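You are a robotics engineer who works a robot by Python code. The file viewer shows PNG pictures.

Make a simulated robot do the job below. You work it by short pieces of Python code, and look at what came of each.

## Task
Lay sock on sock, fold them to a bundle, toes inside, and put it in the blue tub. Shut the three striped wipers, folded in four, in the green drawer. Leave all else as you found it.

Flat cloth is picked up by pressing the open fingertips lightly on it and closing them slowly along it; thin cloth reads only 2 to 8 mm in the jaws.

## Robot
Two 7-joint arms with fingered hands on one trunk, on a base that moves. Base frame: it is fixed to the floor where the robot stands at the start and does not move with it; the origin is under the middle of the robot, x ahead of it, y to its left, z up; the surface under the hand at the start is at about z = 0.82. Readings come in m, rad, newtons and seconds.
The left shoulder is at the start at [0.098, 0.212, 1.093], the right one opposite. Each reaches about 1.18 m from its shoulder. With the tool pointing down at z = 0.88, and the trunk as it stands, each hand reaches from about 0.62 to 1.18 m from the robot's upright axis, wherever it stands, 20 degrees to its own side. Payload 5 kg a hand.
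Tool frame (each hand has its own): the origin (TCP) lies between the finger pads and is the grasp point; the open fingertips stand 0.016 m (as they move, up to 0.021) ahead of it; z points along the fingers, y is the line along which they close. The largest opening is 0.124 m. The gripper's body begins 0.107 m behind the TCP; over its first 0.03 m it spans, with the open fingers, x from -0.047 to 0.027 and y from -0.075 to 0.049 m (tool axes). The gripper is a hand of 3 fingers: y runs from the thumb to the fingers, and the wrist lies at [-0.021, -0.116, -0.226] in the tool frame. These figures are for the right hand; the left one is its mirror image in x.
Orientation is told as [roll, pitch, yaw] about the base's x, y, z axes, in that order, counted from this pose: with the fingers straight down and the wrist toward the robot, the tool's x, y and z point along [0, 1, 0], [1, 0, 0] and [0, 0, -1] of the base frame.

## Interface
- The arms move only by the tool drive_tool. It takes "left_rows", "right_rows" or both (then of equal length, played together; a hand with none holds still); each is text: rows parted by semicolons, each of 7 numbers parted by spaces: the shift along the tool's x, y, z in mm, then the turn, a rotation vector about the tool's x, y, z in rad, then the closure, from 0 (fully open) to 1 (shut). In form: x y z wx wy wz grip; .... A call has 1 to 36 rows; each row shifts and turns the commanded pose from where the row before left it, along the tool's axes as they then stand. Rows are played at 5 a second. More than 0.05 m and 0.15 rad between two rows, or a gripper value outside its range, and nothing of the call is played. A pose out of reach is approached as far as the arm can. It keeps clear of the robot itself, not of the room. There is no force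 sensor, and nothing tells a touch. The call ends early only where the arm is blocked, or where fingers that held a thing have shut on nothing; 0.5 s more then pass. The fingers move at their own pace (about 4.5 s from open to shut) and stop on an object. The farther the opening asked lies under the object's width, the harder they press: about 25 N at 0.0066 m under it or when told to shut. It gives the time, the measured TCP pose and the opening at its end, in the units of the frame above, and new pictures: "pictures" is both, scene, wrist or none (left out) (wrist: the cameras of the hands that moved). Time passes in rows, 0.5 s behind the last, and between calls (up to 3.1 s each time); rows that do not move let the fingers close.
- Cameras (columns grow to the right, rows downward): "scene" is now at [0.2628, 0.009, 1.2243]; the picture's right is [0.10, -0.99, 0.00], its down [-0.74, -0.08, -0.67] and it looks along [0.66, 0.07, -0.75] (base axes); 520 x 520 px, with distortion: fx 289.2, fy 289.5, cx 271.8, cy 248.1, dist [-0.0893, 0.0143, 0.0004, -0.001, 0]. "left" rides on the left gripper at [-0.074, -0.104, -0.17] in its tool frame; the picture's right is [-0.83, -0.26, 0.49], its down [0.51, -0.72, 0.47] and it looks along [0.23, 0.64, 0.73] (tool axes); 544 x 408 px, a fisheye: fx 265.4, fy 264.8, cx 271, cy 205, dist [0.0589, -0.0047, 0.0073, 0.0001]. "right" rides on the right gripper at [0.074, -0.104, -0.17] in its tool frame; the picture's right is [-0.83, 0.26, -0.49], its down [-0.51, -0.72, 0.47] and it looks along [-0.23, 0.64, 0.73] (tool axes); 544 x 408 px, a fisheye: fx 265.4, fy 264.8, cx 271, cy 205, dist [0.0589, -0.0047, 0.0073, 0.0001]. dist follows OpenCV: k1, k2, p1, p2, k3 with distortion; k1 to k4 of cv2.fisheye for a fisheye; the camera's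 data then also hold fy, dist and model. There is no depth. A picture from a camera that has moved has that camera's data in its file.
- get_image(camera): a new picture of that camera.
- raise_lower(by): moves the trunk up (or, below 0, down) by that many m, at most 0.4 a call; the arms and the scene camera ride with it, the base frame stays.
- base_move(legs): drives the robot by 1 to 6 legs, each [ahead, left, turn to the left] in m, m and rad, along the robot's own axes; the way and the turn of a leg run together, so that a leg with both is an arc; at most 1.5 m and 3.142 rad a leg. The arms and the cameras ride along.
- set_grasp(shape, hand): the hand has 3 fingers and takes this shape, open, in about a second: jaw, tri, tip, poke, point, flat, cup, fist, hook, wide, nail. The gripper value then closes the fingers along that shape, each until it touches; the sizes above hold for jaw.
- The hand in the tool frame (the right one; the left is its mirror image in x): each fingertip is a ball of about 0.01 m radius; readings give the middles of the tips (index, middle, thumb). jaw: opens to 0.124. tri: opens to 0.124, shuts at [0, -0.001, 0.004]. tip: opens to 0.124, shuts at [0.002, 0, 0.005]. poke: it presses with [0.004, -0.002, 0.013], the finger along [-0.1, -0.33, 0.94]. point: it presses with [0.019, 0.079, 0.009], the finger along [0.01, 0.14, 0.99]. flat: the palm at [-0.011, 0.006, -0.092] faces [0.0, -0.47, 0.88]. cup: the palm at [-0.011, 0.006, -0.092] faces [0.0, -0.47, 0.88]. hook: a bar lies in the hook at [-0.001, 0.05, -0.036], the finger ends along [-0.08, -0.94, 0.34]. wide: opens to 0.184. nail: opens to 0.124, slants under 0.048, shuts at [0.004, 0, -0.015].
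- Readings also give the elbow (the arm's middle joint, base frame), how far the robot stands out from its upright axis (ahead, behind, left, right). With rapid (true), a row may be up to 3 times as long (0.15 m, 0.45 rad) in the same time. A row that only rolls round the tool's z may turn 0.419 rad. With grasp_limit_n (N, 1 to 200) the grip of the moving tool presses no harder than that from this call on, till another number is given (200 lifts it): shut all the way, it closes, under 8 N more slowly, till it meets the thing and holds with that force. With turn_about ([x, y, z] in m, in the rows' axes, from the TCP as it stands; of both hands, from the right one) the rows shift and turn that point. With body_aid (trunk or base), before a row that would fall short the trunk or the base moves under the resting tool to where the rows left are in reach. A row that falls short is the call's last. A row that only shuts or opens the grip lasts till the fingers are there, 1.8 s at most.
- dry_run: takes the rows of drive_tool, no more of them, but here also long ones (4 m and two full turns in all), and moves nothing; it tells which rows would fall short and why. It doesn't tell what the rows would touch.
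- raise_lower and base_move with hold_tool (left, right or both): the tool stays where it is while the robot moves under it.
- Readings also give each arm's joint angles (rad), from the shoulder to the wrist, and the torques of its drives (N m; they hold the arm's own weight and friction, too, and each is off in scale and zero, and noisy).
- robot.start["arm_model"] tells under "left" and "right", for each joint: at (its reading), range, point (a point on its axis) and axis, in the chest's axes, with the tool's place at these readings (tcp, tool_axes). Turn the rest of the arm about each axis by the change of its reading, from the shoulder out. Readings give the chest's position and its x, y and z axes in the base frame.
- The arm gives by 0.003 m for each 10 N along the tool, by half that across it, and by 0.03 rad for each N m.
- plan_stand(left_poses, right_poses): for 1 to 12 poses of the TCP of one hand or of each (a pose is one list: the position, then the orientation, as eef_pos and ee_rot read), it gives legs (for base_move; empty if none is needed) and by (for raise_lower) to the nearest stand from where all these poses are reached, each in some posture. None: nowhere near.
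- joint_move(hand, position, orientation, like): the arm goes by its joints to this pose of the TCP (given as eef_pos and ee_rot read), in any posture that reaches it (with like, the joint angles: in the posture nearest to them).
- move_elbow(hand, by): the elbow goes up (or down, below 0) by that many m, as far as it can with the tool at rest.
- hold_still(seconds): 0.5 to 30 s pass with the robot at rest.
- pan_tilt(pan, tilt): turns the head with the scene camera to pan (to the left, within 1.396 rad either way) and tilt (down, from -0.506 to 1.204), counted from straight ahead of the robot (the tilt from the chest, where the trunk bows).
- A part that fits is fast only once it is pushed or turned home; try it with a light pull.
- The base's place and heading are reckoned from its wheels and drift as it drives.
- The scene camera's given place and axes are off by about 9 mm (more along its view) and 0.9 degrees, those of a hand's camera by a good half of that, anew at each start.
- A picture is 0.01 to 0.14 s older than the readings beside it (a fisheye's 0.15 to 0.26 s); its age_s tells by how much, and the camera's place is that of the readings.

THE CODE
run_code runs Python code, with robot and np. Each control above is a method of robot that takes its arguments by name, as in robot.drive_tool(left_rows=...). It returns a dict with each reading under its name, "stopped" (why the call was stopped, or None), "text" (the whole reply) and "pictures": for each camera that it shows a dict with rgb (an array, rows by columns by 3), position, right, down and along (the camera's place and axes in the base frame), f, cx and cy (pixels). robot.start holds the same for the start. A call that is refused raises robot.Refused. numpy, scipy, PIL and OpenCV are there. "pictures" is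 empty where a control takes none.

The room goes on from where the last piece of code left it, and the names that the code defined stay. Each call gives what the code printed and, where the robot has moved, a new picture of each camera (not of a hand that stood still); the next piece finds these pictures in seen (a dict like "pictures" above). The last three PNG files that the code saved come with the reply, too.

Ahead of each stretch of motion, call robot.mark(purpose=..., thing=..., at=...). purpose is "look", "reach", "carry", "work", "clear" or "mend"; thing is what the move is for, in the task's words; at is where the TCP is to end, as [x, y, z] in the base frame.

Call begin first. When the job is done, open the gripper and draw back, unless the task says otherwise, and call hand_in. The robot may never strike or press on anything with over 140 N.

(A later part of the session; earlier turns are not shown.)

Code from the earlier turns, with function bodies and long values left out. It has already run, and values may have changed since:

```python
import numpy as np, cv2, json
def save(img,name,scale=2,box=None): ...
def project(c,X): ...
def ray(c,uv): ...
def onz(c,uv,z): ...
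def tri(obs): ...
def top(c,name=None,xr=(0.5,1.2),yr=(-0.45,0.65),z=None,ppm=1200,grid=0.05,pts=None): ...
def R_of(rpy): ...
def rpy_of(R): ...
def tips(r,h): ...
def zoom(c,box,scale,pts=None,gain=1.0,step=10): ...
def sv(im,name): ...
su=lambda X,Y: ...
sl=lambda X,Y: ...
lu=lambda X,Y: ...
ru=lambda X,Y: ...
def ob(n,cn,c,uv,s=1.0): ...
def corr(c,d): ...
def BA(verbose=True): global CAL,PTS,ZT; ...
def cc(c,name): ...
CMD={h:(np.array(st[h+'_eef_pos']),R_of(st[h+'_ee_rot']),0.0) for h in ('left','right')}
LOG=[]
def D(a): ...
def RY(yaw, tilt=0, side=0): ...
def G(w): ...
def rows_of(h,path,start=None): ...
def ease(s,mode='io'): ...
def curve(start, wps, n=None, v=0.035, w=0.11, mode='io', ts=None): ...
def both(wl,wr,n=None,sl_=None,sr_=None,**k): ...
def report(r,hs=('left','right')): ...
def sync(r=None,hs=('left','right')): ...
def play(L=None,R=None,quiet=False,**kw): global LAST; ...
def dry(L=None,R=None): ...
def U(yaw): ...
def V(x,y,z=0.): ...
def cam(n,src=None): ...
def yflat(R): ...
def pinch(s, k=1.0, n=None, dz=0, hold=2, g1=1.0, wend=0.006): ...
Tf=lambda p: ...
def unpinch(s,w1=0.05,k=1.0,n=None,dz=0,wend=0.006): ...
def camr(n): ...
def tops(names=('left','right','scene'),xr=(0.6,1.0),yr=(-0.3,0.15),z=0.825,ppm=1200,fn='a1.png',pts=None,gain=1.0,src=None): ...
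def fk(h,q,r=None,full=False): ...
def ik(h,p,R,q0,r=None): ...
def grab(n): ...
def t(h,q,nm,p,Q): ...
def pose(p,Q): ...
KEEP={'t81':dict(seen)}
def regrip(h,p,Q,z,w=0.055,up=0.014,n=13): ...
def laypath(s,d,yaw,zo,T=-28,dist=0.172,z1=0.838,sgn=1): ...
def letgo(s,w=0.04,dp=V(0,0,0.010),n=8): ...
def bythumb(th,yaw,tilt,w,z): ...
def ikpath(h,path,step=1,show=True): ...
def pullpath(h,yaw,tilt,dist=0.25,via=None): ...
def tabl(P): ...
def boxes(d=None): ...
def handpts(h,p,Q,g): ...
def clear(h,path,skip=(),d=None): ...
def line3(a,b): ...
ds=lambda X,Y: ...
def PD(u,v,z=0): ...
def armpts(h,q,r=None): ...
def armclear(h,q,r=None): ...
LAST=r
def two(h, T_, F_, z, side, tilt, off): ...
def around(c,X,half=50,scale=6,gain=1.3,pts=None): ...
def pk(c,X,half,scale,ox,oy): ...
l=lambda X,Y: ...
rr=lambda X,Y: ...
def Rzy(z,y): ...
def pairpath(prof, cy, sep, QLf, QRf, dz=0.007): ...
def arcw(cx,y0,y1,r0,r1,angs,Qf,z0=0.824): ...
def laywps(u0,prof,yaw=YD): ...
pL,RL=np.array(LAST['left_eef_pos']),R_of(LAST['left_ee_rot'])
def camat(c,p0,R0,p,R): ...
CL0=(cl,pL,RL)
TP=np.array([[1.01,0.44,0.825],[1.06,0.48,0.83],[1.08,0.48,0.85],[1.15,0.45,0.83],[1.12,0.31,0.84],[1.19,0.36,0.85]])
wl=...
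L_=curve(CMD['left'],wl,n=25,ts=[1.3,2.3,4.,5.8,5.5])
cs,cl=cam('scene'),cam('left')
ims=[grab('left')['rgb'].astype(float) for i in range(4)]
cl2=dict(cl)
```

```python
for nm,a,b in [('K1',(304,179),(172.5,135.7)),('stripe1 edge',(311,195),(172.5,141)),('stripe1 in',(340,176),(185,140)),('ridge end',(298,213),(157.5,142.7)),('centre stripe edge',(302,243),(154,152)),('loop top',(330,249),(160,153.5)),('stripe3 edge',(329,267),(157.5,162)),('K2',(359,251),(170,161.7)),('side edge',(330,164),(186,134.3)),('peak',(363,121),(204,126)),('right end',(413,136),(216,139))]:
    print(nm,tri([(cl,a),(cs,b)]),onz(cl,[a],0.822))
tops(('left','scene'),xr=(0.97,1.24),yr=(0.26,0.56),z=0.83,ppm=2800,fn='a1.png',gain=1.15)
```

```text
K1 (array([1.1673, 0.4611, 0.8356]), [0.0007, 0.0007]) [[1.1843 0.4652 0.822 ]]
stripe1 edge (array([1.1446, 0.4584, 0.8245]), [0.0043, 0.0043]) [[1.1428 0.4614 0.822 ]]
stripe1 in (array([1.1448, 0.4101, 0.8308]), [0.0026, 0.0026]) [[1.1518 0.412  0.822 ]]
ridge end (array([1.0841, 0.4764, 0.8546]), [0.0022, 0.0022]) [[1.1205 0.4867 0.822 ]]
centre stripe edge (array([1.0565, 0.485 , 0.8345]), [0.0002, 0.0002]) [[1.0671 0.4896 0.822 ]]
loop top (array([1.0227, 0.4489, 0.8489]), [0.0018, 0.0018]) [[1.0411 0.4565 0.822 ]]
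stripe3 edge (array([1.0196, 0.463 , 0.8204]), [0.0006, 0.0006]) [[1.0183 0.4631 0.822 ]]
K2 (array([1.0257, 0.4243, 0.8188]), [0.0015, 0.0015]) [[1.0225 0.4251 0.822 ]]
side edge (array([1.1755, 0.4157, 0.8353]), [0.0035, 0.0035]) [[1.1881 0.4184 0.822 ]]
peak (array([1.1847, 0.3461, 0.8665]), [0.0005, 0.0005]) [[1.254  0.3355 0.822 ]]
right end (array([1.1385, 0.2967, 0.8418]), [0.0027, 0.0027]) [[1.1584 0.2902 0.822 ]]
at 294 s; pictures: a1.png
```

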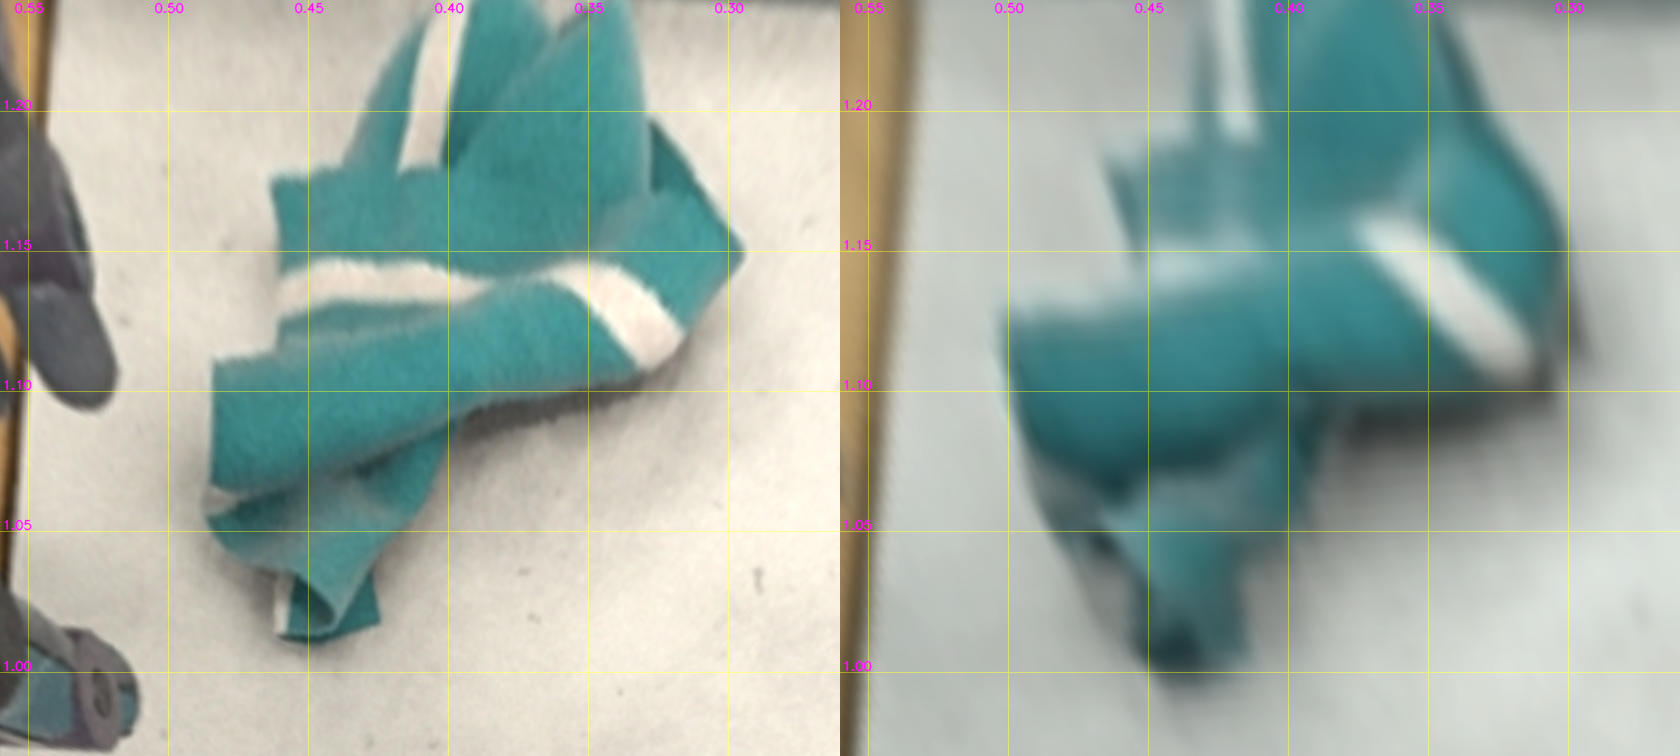

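```python
print(onz(cl,[(262,172),(286,157),(386,110),(540,43)],0.819),onz(cs,[(162,126),(230,131)],0.819))
for yaw,tilt in [(12,0.6),(12,8),(12,14),(25,0.6)]:
    p=V(1.152,0.447,0.826);Q=RY(yaw,tilt)
    q,e,er=ik('left',p,Q,LAST['left_joint angles']);print(yaw,tilt,q.round(2),round(e,3),round(er,3))
p=V(1.152,0.447,0.826);Q=RY(12,0.6)
dry([(p,Q,G(0.04))])
print(robot.plan_stand(left_poses=[list(map(float,np.r_[p,rpy_of(Q)]))])['text'])
print(LAST['text'][-900:])
```

```text
[[ 1.2674  0.5411  0.819 ]
 [ 1.273   0.4877  0.819 ]
 [ 1.2566  0.2899  0.819 ]
 [ 1.2351 -0.0535  0.819 ]] [[1.2754 0.5455 0.819 ]
 [1.2523 0.2731 0.819 ]]
12 0.6 [ 1.92  0.3  -1.11  0.16  1.08 -0.7   0.09] 0.045 0.096
12 8 [ 1.9   0.3  -0.97  0.16  0.95 -0.61  0.09] 0.029 0.056
12 14 [ 1.87  0.29 -0.88  0.16  0.86 -0.52  0.08] 0.017 0.029
25 0.6 [ 1.91  0.27 -0.97  0.16  0.73 -0.75  0.43] 0.044 0.092
left hand would fall short: row 1 (row 1: the arm is stretched; short by 0.066 m and 0.052 rad; the last pose is in reach with the trunk moved by -0.3 m; with body_aid the robot looks for a place from which the rows are in reach)
left fingertips at the last pose, as now bent (base frame): [[1.188, 0.443, 0.822], [1.183, 0.468, 0.822], [1.118, 0.439, 0.822]]
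legs: [[0.225, 0.075, 0.0]]
by: -0.1
 angles: [1.658, 0.857, -0.897, 1.21, 0.89, -0.976, 0.398]
left_joint torques: [45.36, 16.87, 14.37, 6.23, -0.52, 1.49, 0.12]
left_elbow: [0.3919, 0.5549, 1.0568]
right_eef_pos: [0.6801, -0.2108, 0.9293]
right_ee_rot: [0.003, 0.0, 0.485]
right_gripper_width: 0.0447
right_shape: jaw
right_fingertips: [[0.0085, 0.0325, 0.0042], [-0.0163, 0.032, 0.0055], [-0.0002, -0.0316, 0.0038]]
right_joint angles: [2.196, 1.136, -1.737, 2.122, -1.953, 0.923, -2.503]
right_joint torques: [26.7, -1.88, 16.79, 4.01, -0.53, -0.55, -0.08]
right_elbow: [0.315, -0.631, 1.197]
left joints allow a turn about the tool's z of: [1.222, -1.92]
trunk travel left (down, up): [-0.378, 0.185]
robot x, y, heading: [-0.0027, 0.0002, 0.001]
stands out: [1.05, 0.28, 0.65, 0.71]
chest position: [0.0645, -0.0001, 1.194]
chest axes: [[0.8569, 0.0, -0.5155], [0.0, 1.0, 0.0], [0.5155, 0.0, 0.8569]]
head pan, tilt: [0.103, 0.841]
at 294 s; pictures: scene
```

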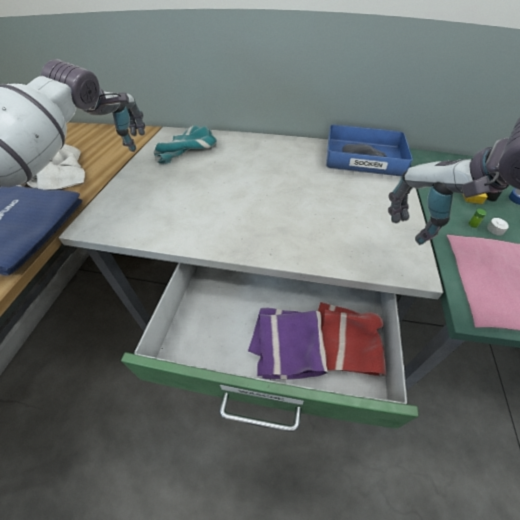

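```python
robot.mark(purpose='reach',thing='teal striped wiper: far corner',at=[1.15,0.447,0.826])
r=robot.base_move(legs=[[0.11,0.0,0.0]]);LAST=r;LOG.append(r);print(r['stopped']);sync();print(r['text'][-420:]);print(CMD['left'][0],CMD['right'][0])
cs=camr('scene');cl=grab('left');KEEP['teal1']=(cs,cl)
sv(zoom(cl,(230,130,450,380),5,gain=1.2),'a1.png')
```

```text
None
 -1.953, 0.923, -2.503]
right_joint torques: [27.53, -2.21, 17.01, 3.93, -0.62, -0.53, 0.04]
right_elbow: [0.422, -0.6309, 1.1971]
trunk travel left (down, up): [-0.378, 0.185]
robot x, y, heading: [0.1062, -0.0024, -0.001]
stands out: [1.05, 0.28, 0.65, 0.71]
chest position: [0.1712, 0.0001, 1.1942]
chest axes: [[0.8571, -0.0001, -0.5152], [0.0001, 1.0, 0.0], [0.5152, -0.0001, 0.8571]]
head pan, tilt: [0.103, 0.841]
[1.0875 0.4884 0.921 ] [ 0.7865 -0.2109  0.9294]
at 296 s; pictures: scene, right, left, a1.png
```

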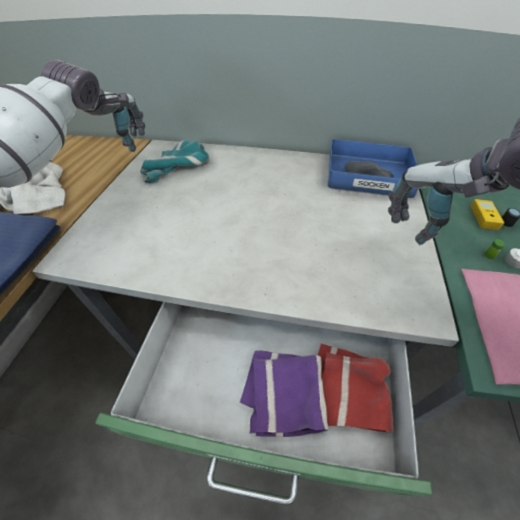

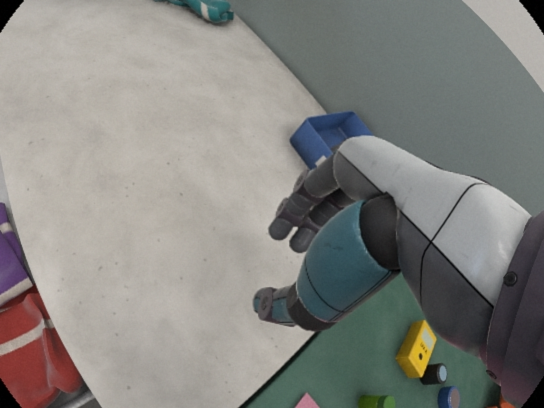

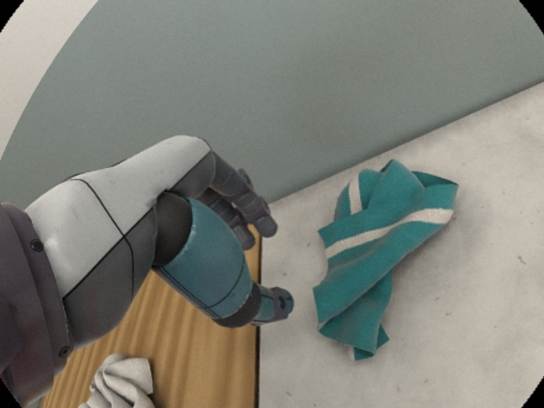

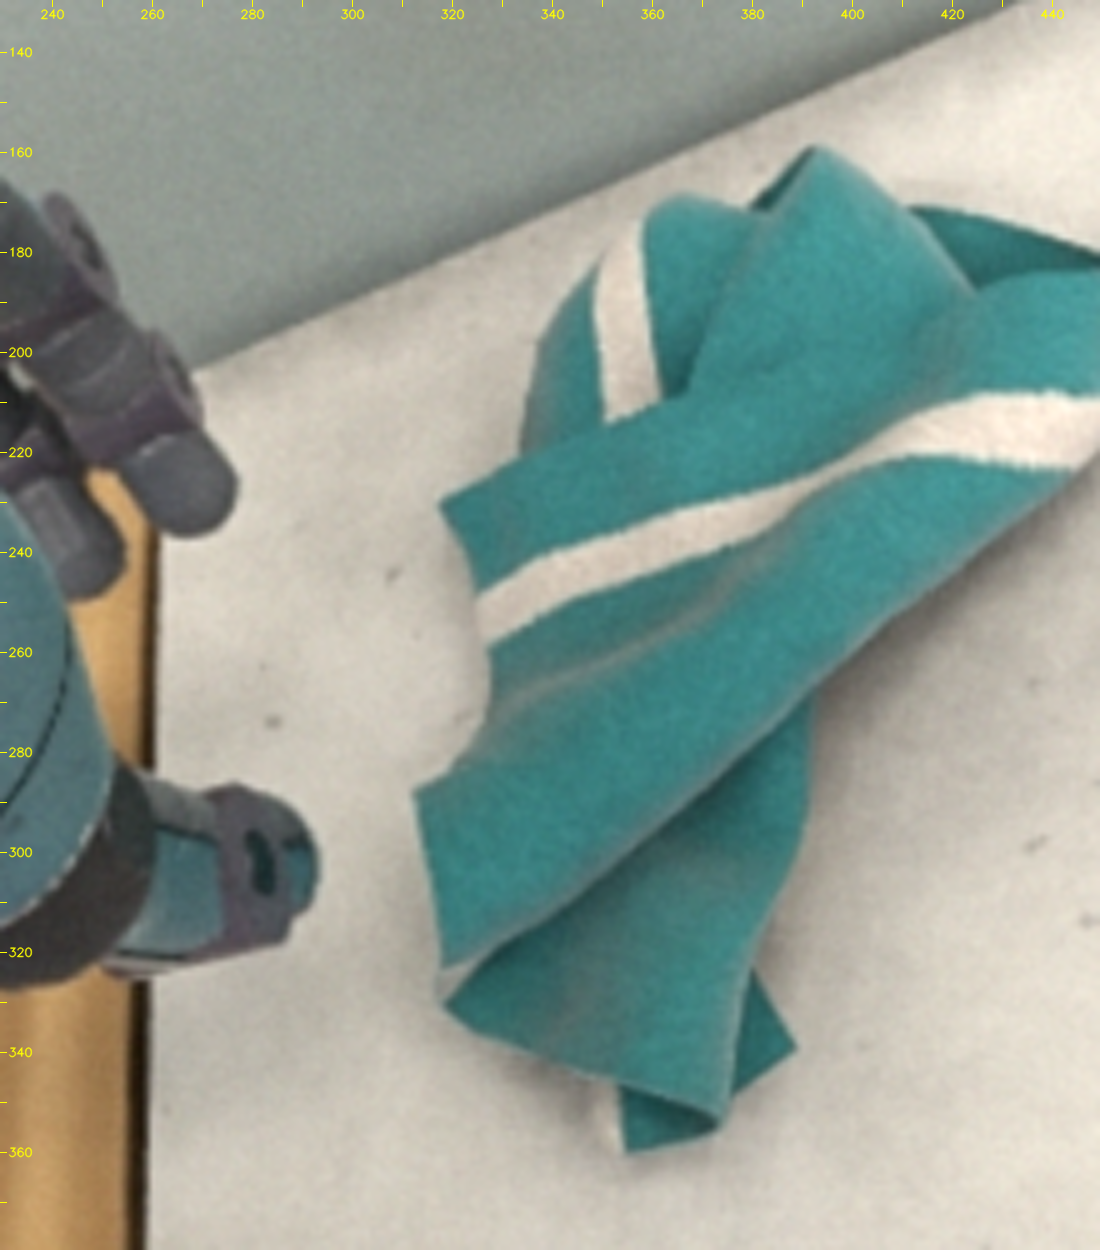

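```python
c0=KEEP['teal0'][1]
print('spot',tri([(c0,(297,193)),(cl,(308,244))]))
for nm,a,b in [('K1',(304,179),(317.5,230.5)),('stripe1 far edge',(310.5,191.5),(325,249.5)),('stripe1 near edge',(311.5,199),(327.5,259)),('ridge end',(298,213),(312.5,288)),('K2',(359,251),(389,339)),('stripe3',(331,266),(355,360)),('peak',(363,121),(393,159))]:
    print(nm,tri([(c0,a),(cl,b)]),onz(cl,[b],0.822))
sv(top(cl,'a1.png',xr=(1.05,1.25),yr=(0.34,0.54),z=0.826,ppm=4500,grid=0.02),'a1.png')
```

```text
spot (array([1.179 , 0.4864, 0.8079]), [0.0005, 0.0005])
K1 (array([1.1744, 0.4631, 0.8302]), [0.0005, 0.0005]) [[1.1822 0.4654 0.822 ]]
stripe1 far edge (array([1.1455, 0.4603, 0.8269]), [0.0009, 0.0009]) [[1.1498 0.4623 0.822 ]]
stripe1 near edge (array([1.1353, 0.4623, 0.8219]), [0.0004, 0.0004]) [[1.1357 0.4623 0.822 ]]
ridge end (array([1.0889, 0.4761, 0.8527]), [0.0003, 0.0003]) [[1.1068 0.4872 0.822 ]]
K2 (array([1.0279, 0.4255, 0.8144]), [0.0005, 0.0005]) [[1.0263 0.4243 0.822 ]]
stripe3 (array([1.0161, 0.4589, 0.8262]), [0.0007, 0.0007]) [[1.0172 0.4593 0.822 ]]
peak (array([1.2024, 0.3435, 0.8555]), [0.0007, 0.0007]) [[1.2404 0.3348 0.822 ]]
at 296 s; pictures: a1.png
```

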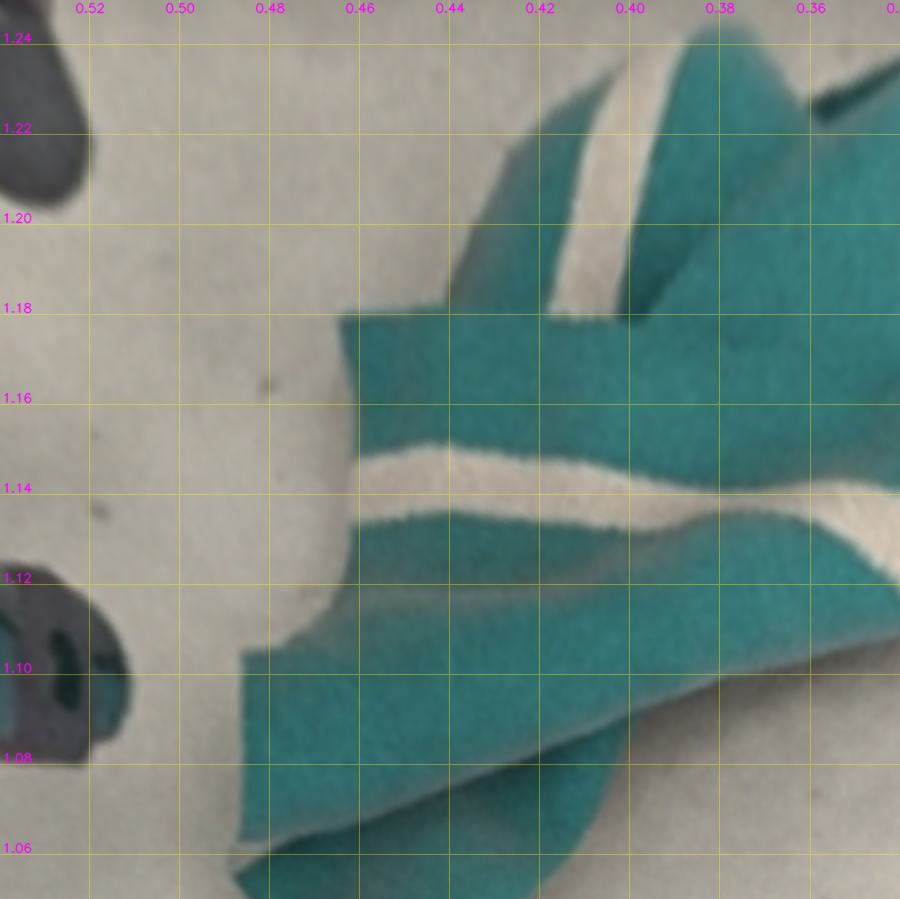

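```python
yaw=9;w0=0.036
s1=bythumb(V(1.141,0.4525),yaw,0.6,w0,0.8255)
a=curve(CMD['left'],[(s1[0]+V(-0.012,0.006,0.045),RY(yaw,2),G(w0+0.004)),(s1[0]+V(0,0,0.018),s1[1],s1[2]),s1],n=9,ts=[3.,1.5,1.5])
Q_=ikpath('left',a);print(s1[0],handpts('left',*s1)[0][:5].round(3));dry(a)
r=play(a);print(tips(r,'left'))
cl=grab('left');sv(zoom(cl,(220,170,400,360),5,gain=1.3),'a1.png')
```

```text
min [ 1.68  0.49 -0.94  0.54  0.89 -0.99  0.15] max [ 1.81  0.81 -0.91  1.14  0.93 -0.92  0.38] err 0.0
[1.1696 0.457  0.8255] [[1.199 0.453 0.821]
 [1.195 0.477 0.821]
 [1.142 0.453 0.822]
 [1.211 0.468 0.851]
 [1.222 0.469 0.881]]
every row is in reach
left fingertips at the last pose, as now bent (base frame): [[1.205, 0.453, 0.821], [1.201, 0.478, 0.821], [1.135, 0.453, 0.821]]
l t=298.4 [1.1699 0.456  0.8314] err mm [ 0.3 -1.   5.9] rot 0.004 w 0.0368 tipz [0.827  0.8265 0.8282] tq [46.06, 5.7, 5.91, 4.55]
[[1.1992 0.4512 0.827 ]
 [1.1953 0.4766 0.8265]
 [1.1424 0.4516 0.8282]]
at 298 s; pictures: scene, left, a1.png
```

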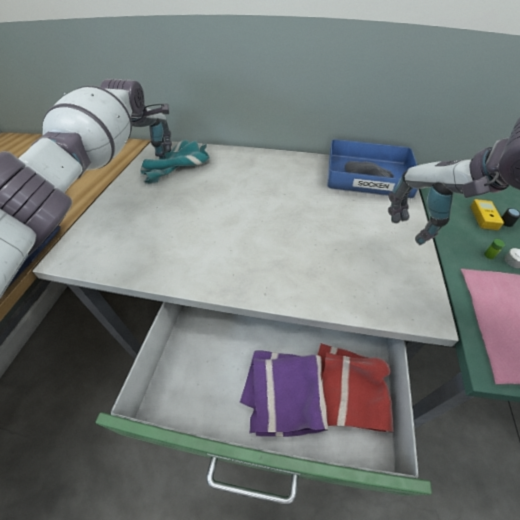

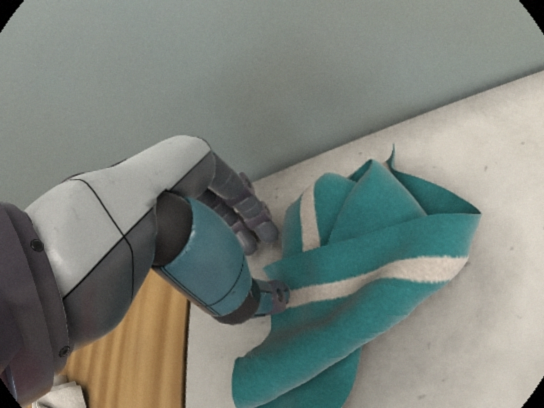

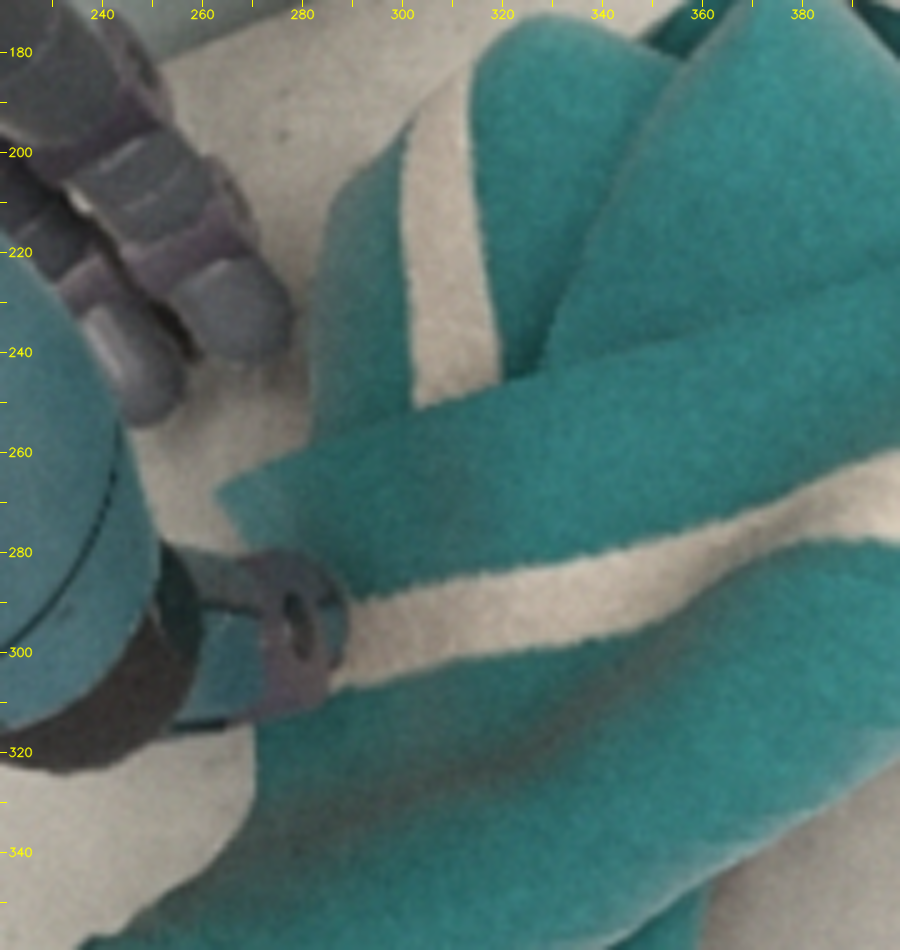

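```python
s=CMD['left']
a=pinch(s,k=-0.5,n=9,hold=3)
a=[(p+V(0,0.002*min(1,(i+1)/6),0),Q,g) for i,(p,Q,g) in enumerate(a)]
r=play(a);print(tips(r,'left'))
cl=grab('left');sv(zoom(cl,(220,170,400,360),5,gain=1.3),'a1.png')
```

```text
l t=302.3 [1.1636 0.4564 0.8293] err mm [ 1.4 -1.5  3.8] rot 0.005 w 0.0058 tipz [0.8252 0.8265 0.8278] tq [48.03, 8.97, 7.48, 5.95]
[[1.1768 0.4505 0.8252]
 [1.1678 0.4732 0.8265]
 [1.1575 0.4548 0.8278]]
at 303 s; pictures: scene, left, a1.png
```

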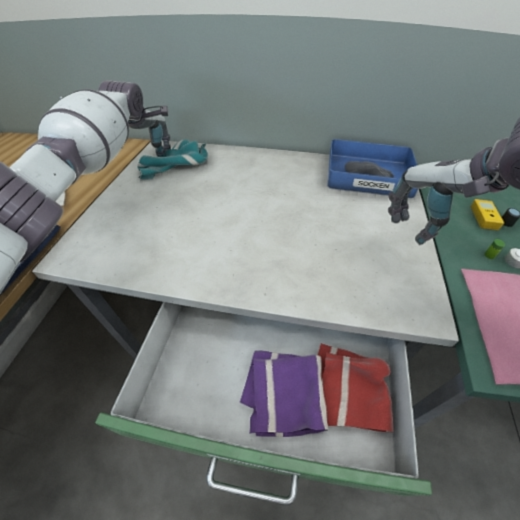

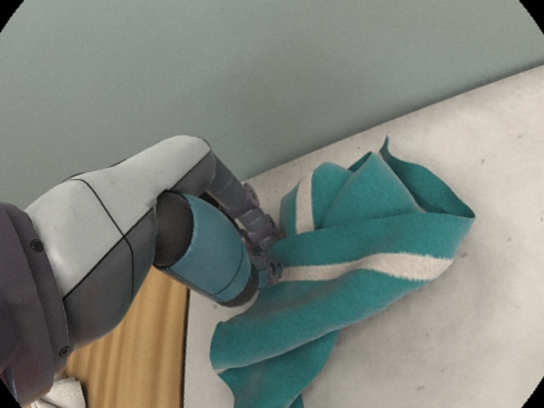

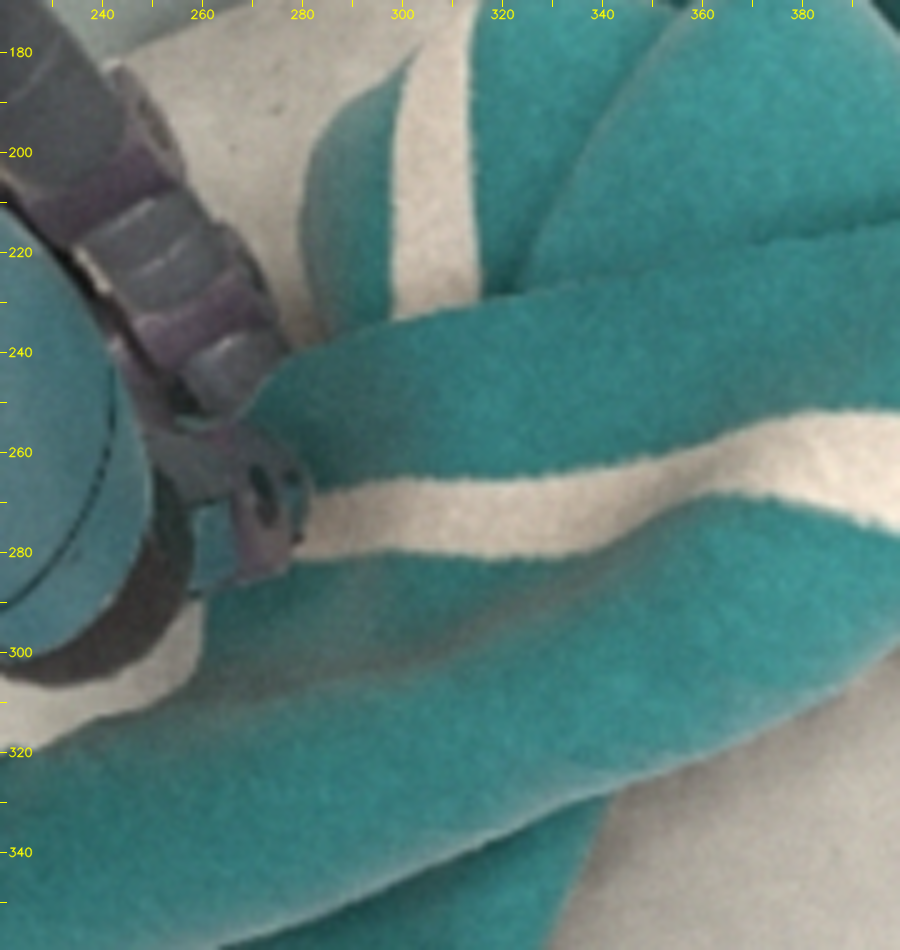

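```python
for r in LOG:
    if 195<r['time']<242: print(r['time'],r['left_eef_pos'],np.degrees(r['left_ee_rot']).round(),r['left_gripper_width'],'|',r['right_eef_pos'],np.degrees(r['right_ee_rot']).round(),r['right_gripper_width'],np.round(r['right_joint angles'],2))
```

```text
195.6 [0.7407, 0.3304, 0.9704] [  0. -10. -45.] 0.0592 | [1.0642, 0.0524, 0.8765] [  0.  -1. -15.] 0.0316 [ 1.94 -0.06 -1.3   0.53 -2.43  1.14 -2.19]
197.7 [0.7403, 0.3302, 0.9708] [  0. -10. -45.] 0.0592 | [1.0736, 0.0595, 0.8378] [  0.  -1. -15.] 0.0322 [ 1.97 -0.21 -1.54  0.2  -2.15  0.96 -2.28]
201.8 [0.7403, 0.3305, 0.9709] [  0. -10. -45.] 0.0592 | [1.0736, 0.0603, 0.8366] [  0.  -2. -15.] 0.002 [ 1.95 -0.19 -1.46  0.25 -2.26  0.97 -2.25]
204.7 [0.7413, 0.3306, 0.9699] [  0. -10. -45.] 0.0592 | [0.9595, 0.0005, 0.9321] [  0. -10.  -5.] 0.0 [ 2.02  0.39 -1.53  1.39 -2.42  1.21 -1.9 ]
208.9 [0.7411, 0.3306, 0.9699] [  0. -10. -45.] 0.0592 | [0.799, -0.03, 1.2562] [  0. -22.  10.] 0.0 [ 2.33  0.66 -1.32  1.9  -2.18  1.37 -2.07]
215.3 [0.7031, 0.1474, 1.0296] [-47. -16.  18.] 0.0542 | [0.829, -0.0301, 1.2559] [  0. -20. -33.] 0.0 [ 2.53  0.38 -1.59  1.64 -2.17  1.86 -1.51]
217.0 [0.6828, 0.0516, 1.0604] [-66.  -0.  47.] 0.0519 | [0.8288, -0.0305, 1.256] [  0. -20. -33.] 0.0 [ 2.53  0.38 -1.59  1.64 -2.17  1.86 -1.51]
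219.3 [0.7645, -0.0474, 1.0357] [-67.   0.  59.] 0.0409 | [0.8288, -0.0299, 1.2561] [  0. -20. -33.] 0.0 [ 2.53  0.38 -1.59  1.64 -2.17  1.86 -1.51]
224.6 [0.7644, -0.0474, 1.0356] [-67.   0.  59.] 0.0 | [0.8289, -0.03, 1.2559] [  0. -20. -33.] 0.0 [ 2.53  0.38 -1.59  1.64 -2.17  1.86 -1.51]
229.2 [0.7452, 0.2273, 1.17] [-18.  -8.  -4.] 0.0 | [0.726, -0.0199, 1.1782] [ 8.  0. -4.] 0.0 [ 2.36  0.65 -1.4   1.92 -1.88  1.54 -1.76]
239.9 [0.9532, 0.2118, 0.9006] [-18.  -8.  -4.] 0.0 | [0.9338, -0.0317, 0.9083] [ 8.  0. -4.] 0.0 [ 2.04  0.49 -1.58  1.41 -2.15  1.09 -1.96]
at 303 s; pictures: none, as the robot has not moved
```

```python
wl=[(V(1.152,0.445,0.89),RY(8,5),None),(V(1.09,0.33,1.07),RY(4,16),None),(V(0.97,0.13,1.255),RY(0,28),None)]
L_=curve(CMD['left'],wl,n=21,ts=[2.6,6.,7.5])
Q_=ikpath('left',L_);d=robot.dry_run(left_rows=rows_of('left',L_));print(d['text'][:100])
assert d['text'].startswith('every')
robot.mark(purpose='carry',thing='teal striped wiper: lift by a corner to spread it',at=[0.86,0.13,1.255])
r=play(L_)
cs=camr('scene') if 'scene' in r['pictures'] else grab('scene');KEEP['teal2']=(cs,grab('left'),grab('right'))
```

```text
min [ 1.75  0.54 -0.91  0.65  0.61 -1.53  0.2 ] max [ 1.96  0.75 -0.87  1.84  0.9  -0.95  0.86] err 0.0
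every row is in reach
left fingertips at the last pose, as now bent (base frame): [[0.981, 0.12, 1.2
l t=307.6 [0.9709 0.1296 1.2545] err mm [ 0.9 -0.4 -0.5] rot 0.005 w 0.0 tipz [1.2542 1.2541 1.2523] tq [44.09, 2.19, 15.58, 1.76]
at 308 s; pictures: scene, left
```

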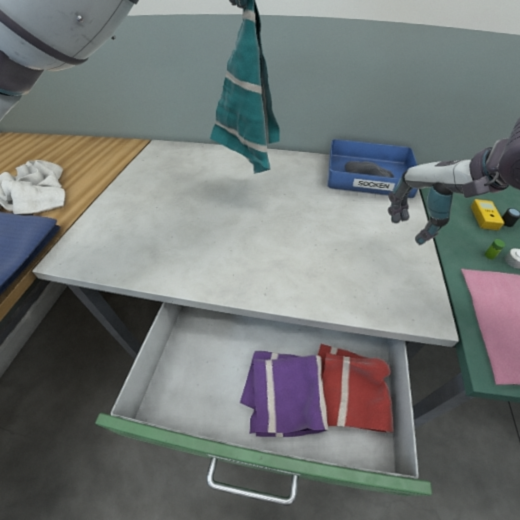

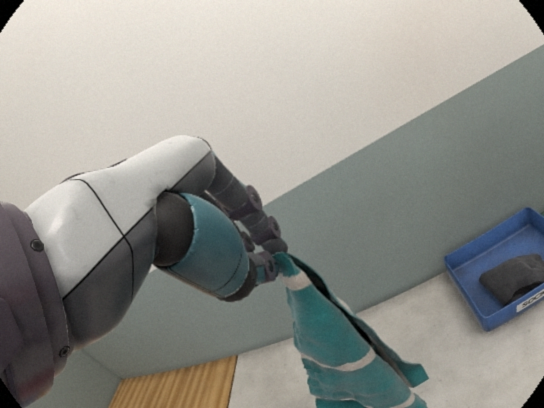

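```python
r=robot.base_move(legs=[[-0.108,0.0,0.0]]);LAST=r;LOG.append(r);print(r['stopped']);sync();print(r['text'][-260:]);print(CMD['left'][0],CMD['right'][0])
cs=grab('scene');cl=grab('left');cr=grab('right')
sv(zoom(cs,(190,0,300,185),6,gain=1.3),'a1.png')
sv(zoom(cl,(250,225,450,408),6,gain=1.4),'a2.png')
sv(cv2.resize(cr['rgb'],None,fx=2,fy=2),'a3.png')
```

```text
None
, up): [-0.379, 0.185]
robot x, y, heading: [0.0007, 0.0011, -0.002]
stands out: [0.9, 0.28, 0.57, 0.71]
chest position: [0.0665, 0.0002, 1.1944]
chest axes: [[0.8567, 0.0001, -0.5158], [-0.0001, 1.0, 0.0], [0.5158, 0.0, 0.8567]]
head pan, tilt: [0.103, 0.841]
[0.8653 0.1302 1.254 ] [ 0.6815 -0.2106  0.9287]
at 314 s; pictures: scene, right, left, a1.png, a2.png, a3.png
```

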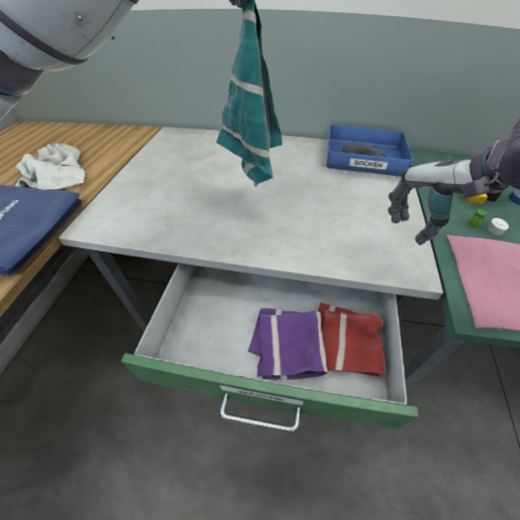

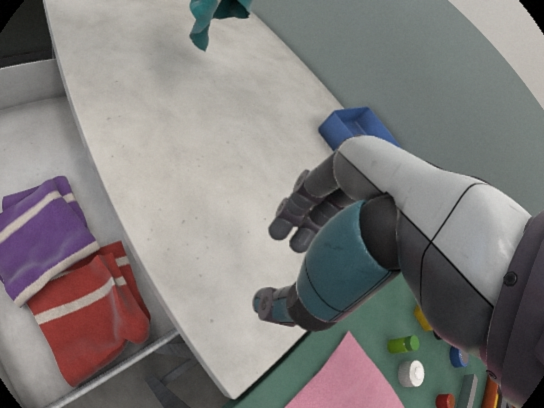

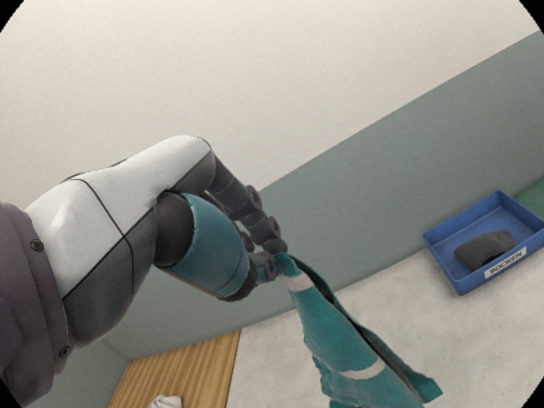

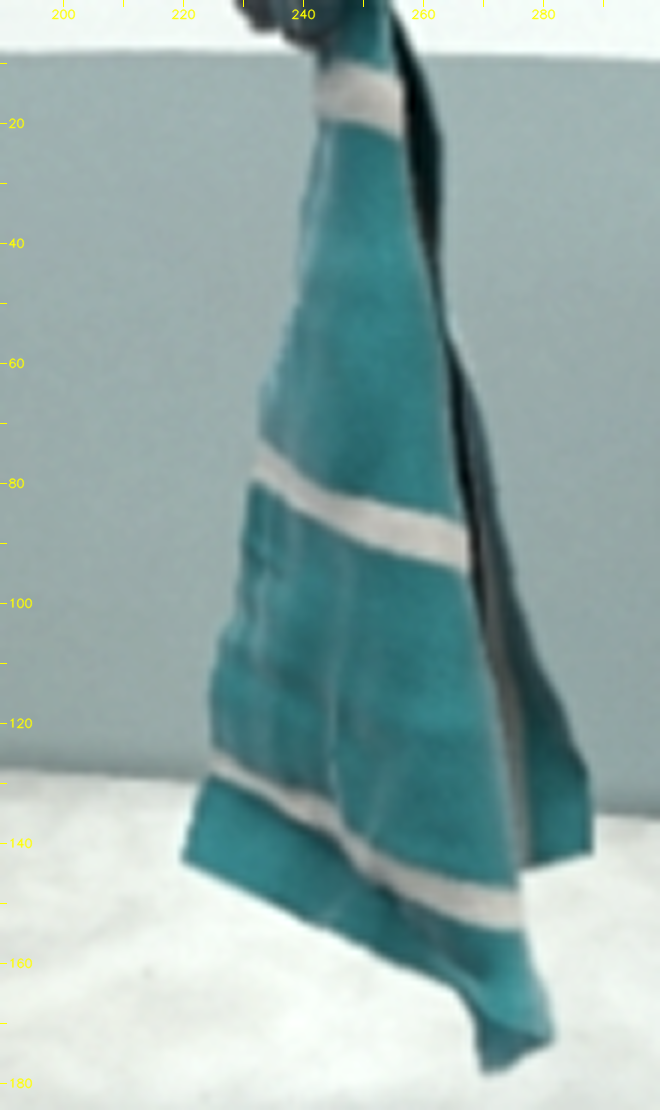

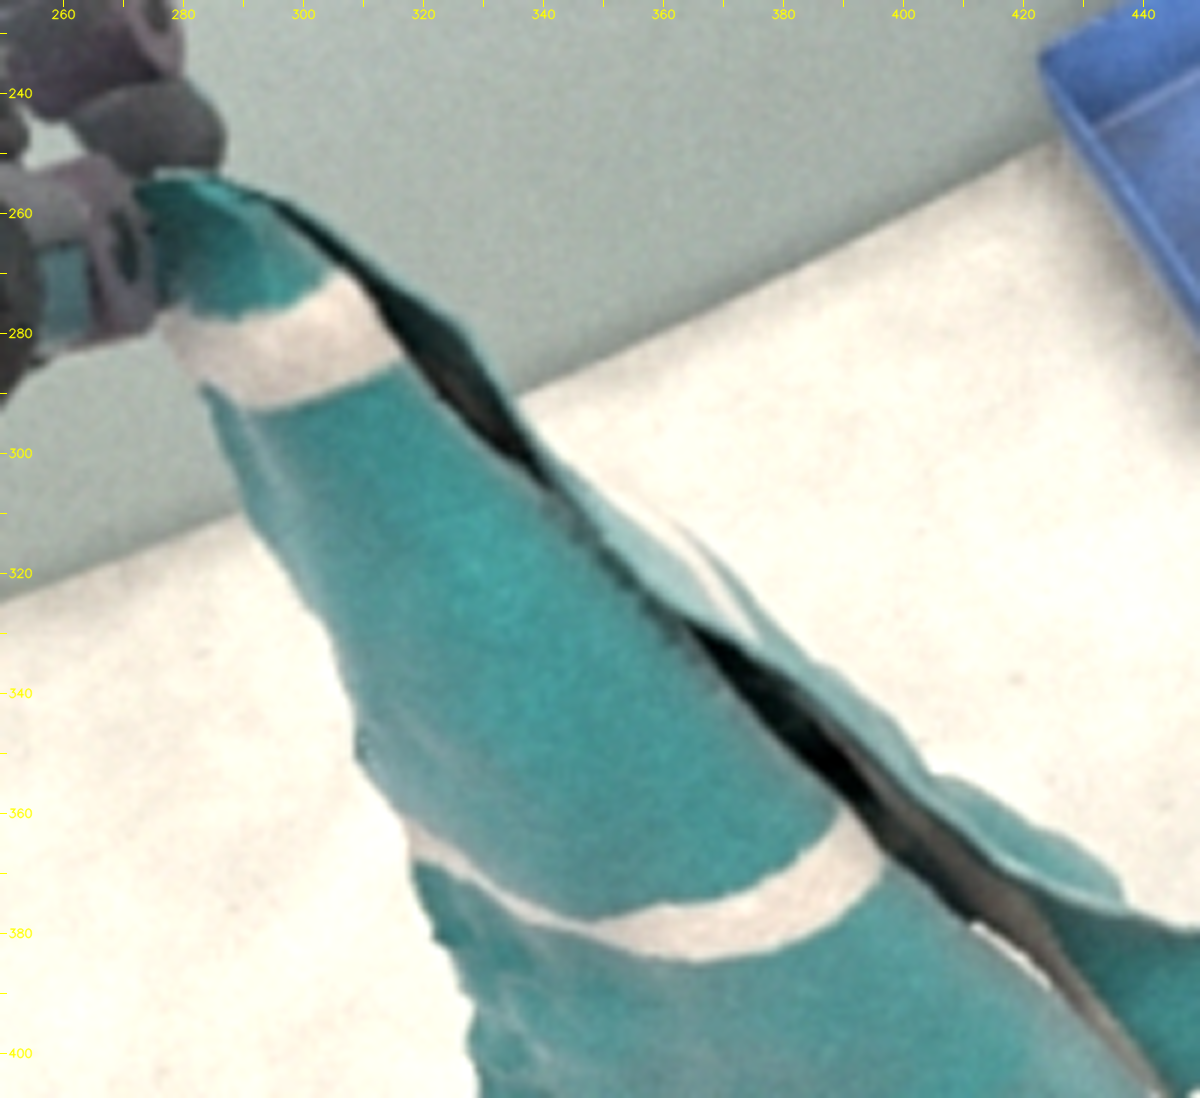

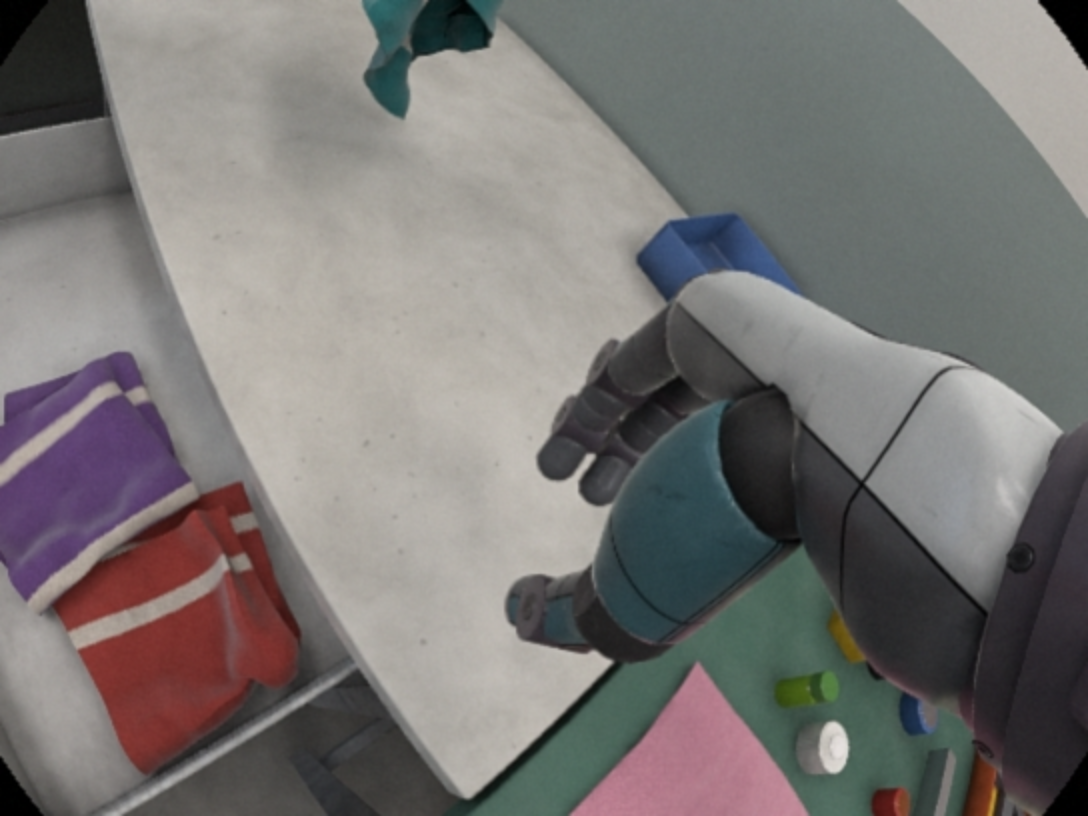

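```python
r=robot.hold_still(seconds=1.5);LAST=r
cs=grab('scene');cl=grab('left');cr=grab('right');cs2=grab('scene');print(np.abs(cs['rgb'][:190,200:300].astype(int)-cs2['rgb'][:190,200:300]).mean())
sv(np.hstack([zoom(cs,(200,60,300,190),7,gain=1.3),zoom(cs2,(200,60,300,190),7,gain=1.3)]),'a1.png')
sv(zoom(cl,(280,290,480,408),6,gain=1.4),'a2.png')
sv(zoom(cr,(160,0,290,75),9,gain=1.8),'a3.png')
```

```text
6.593263157894737
at 319 s; pictures: scene, a1.png, a2.png, a3.png
```

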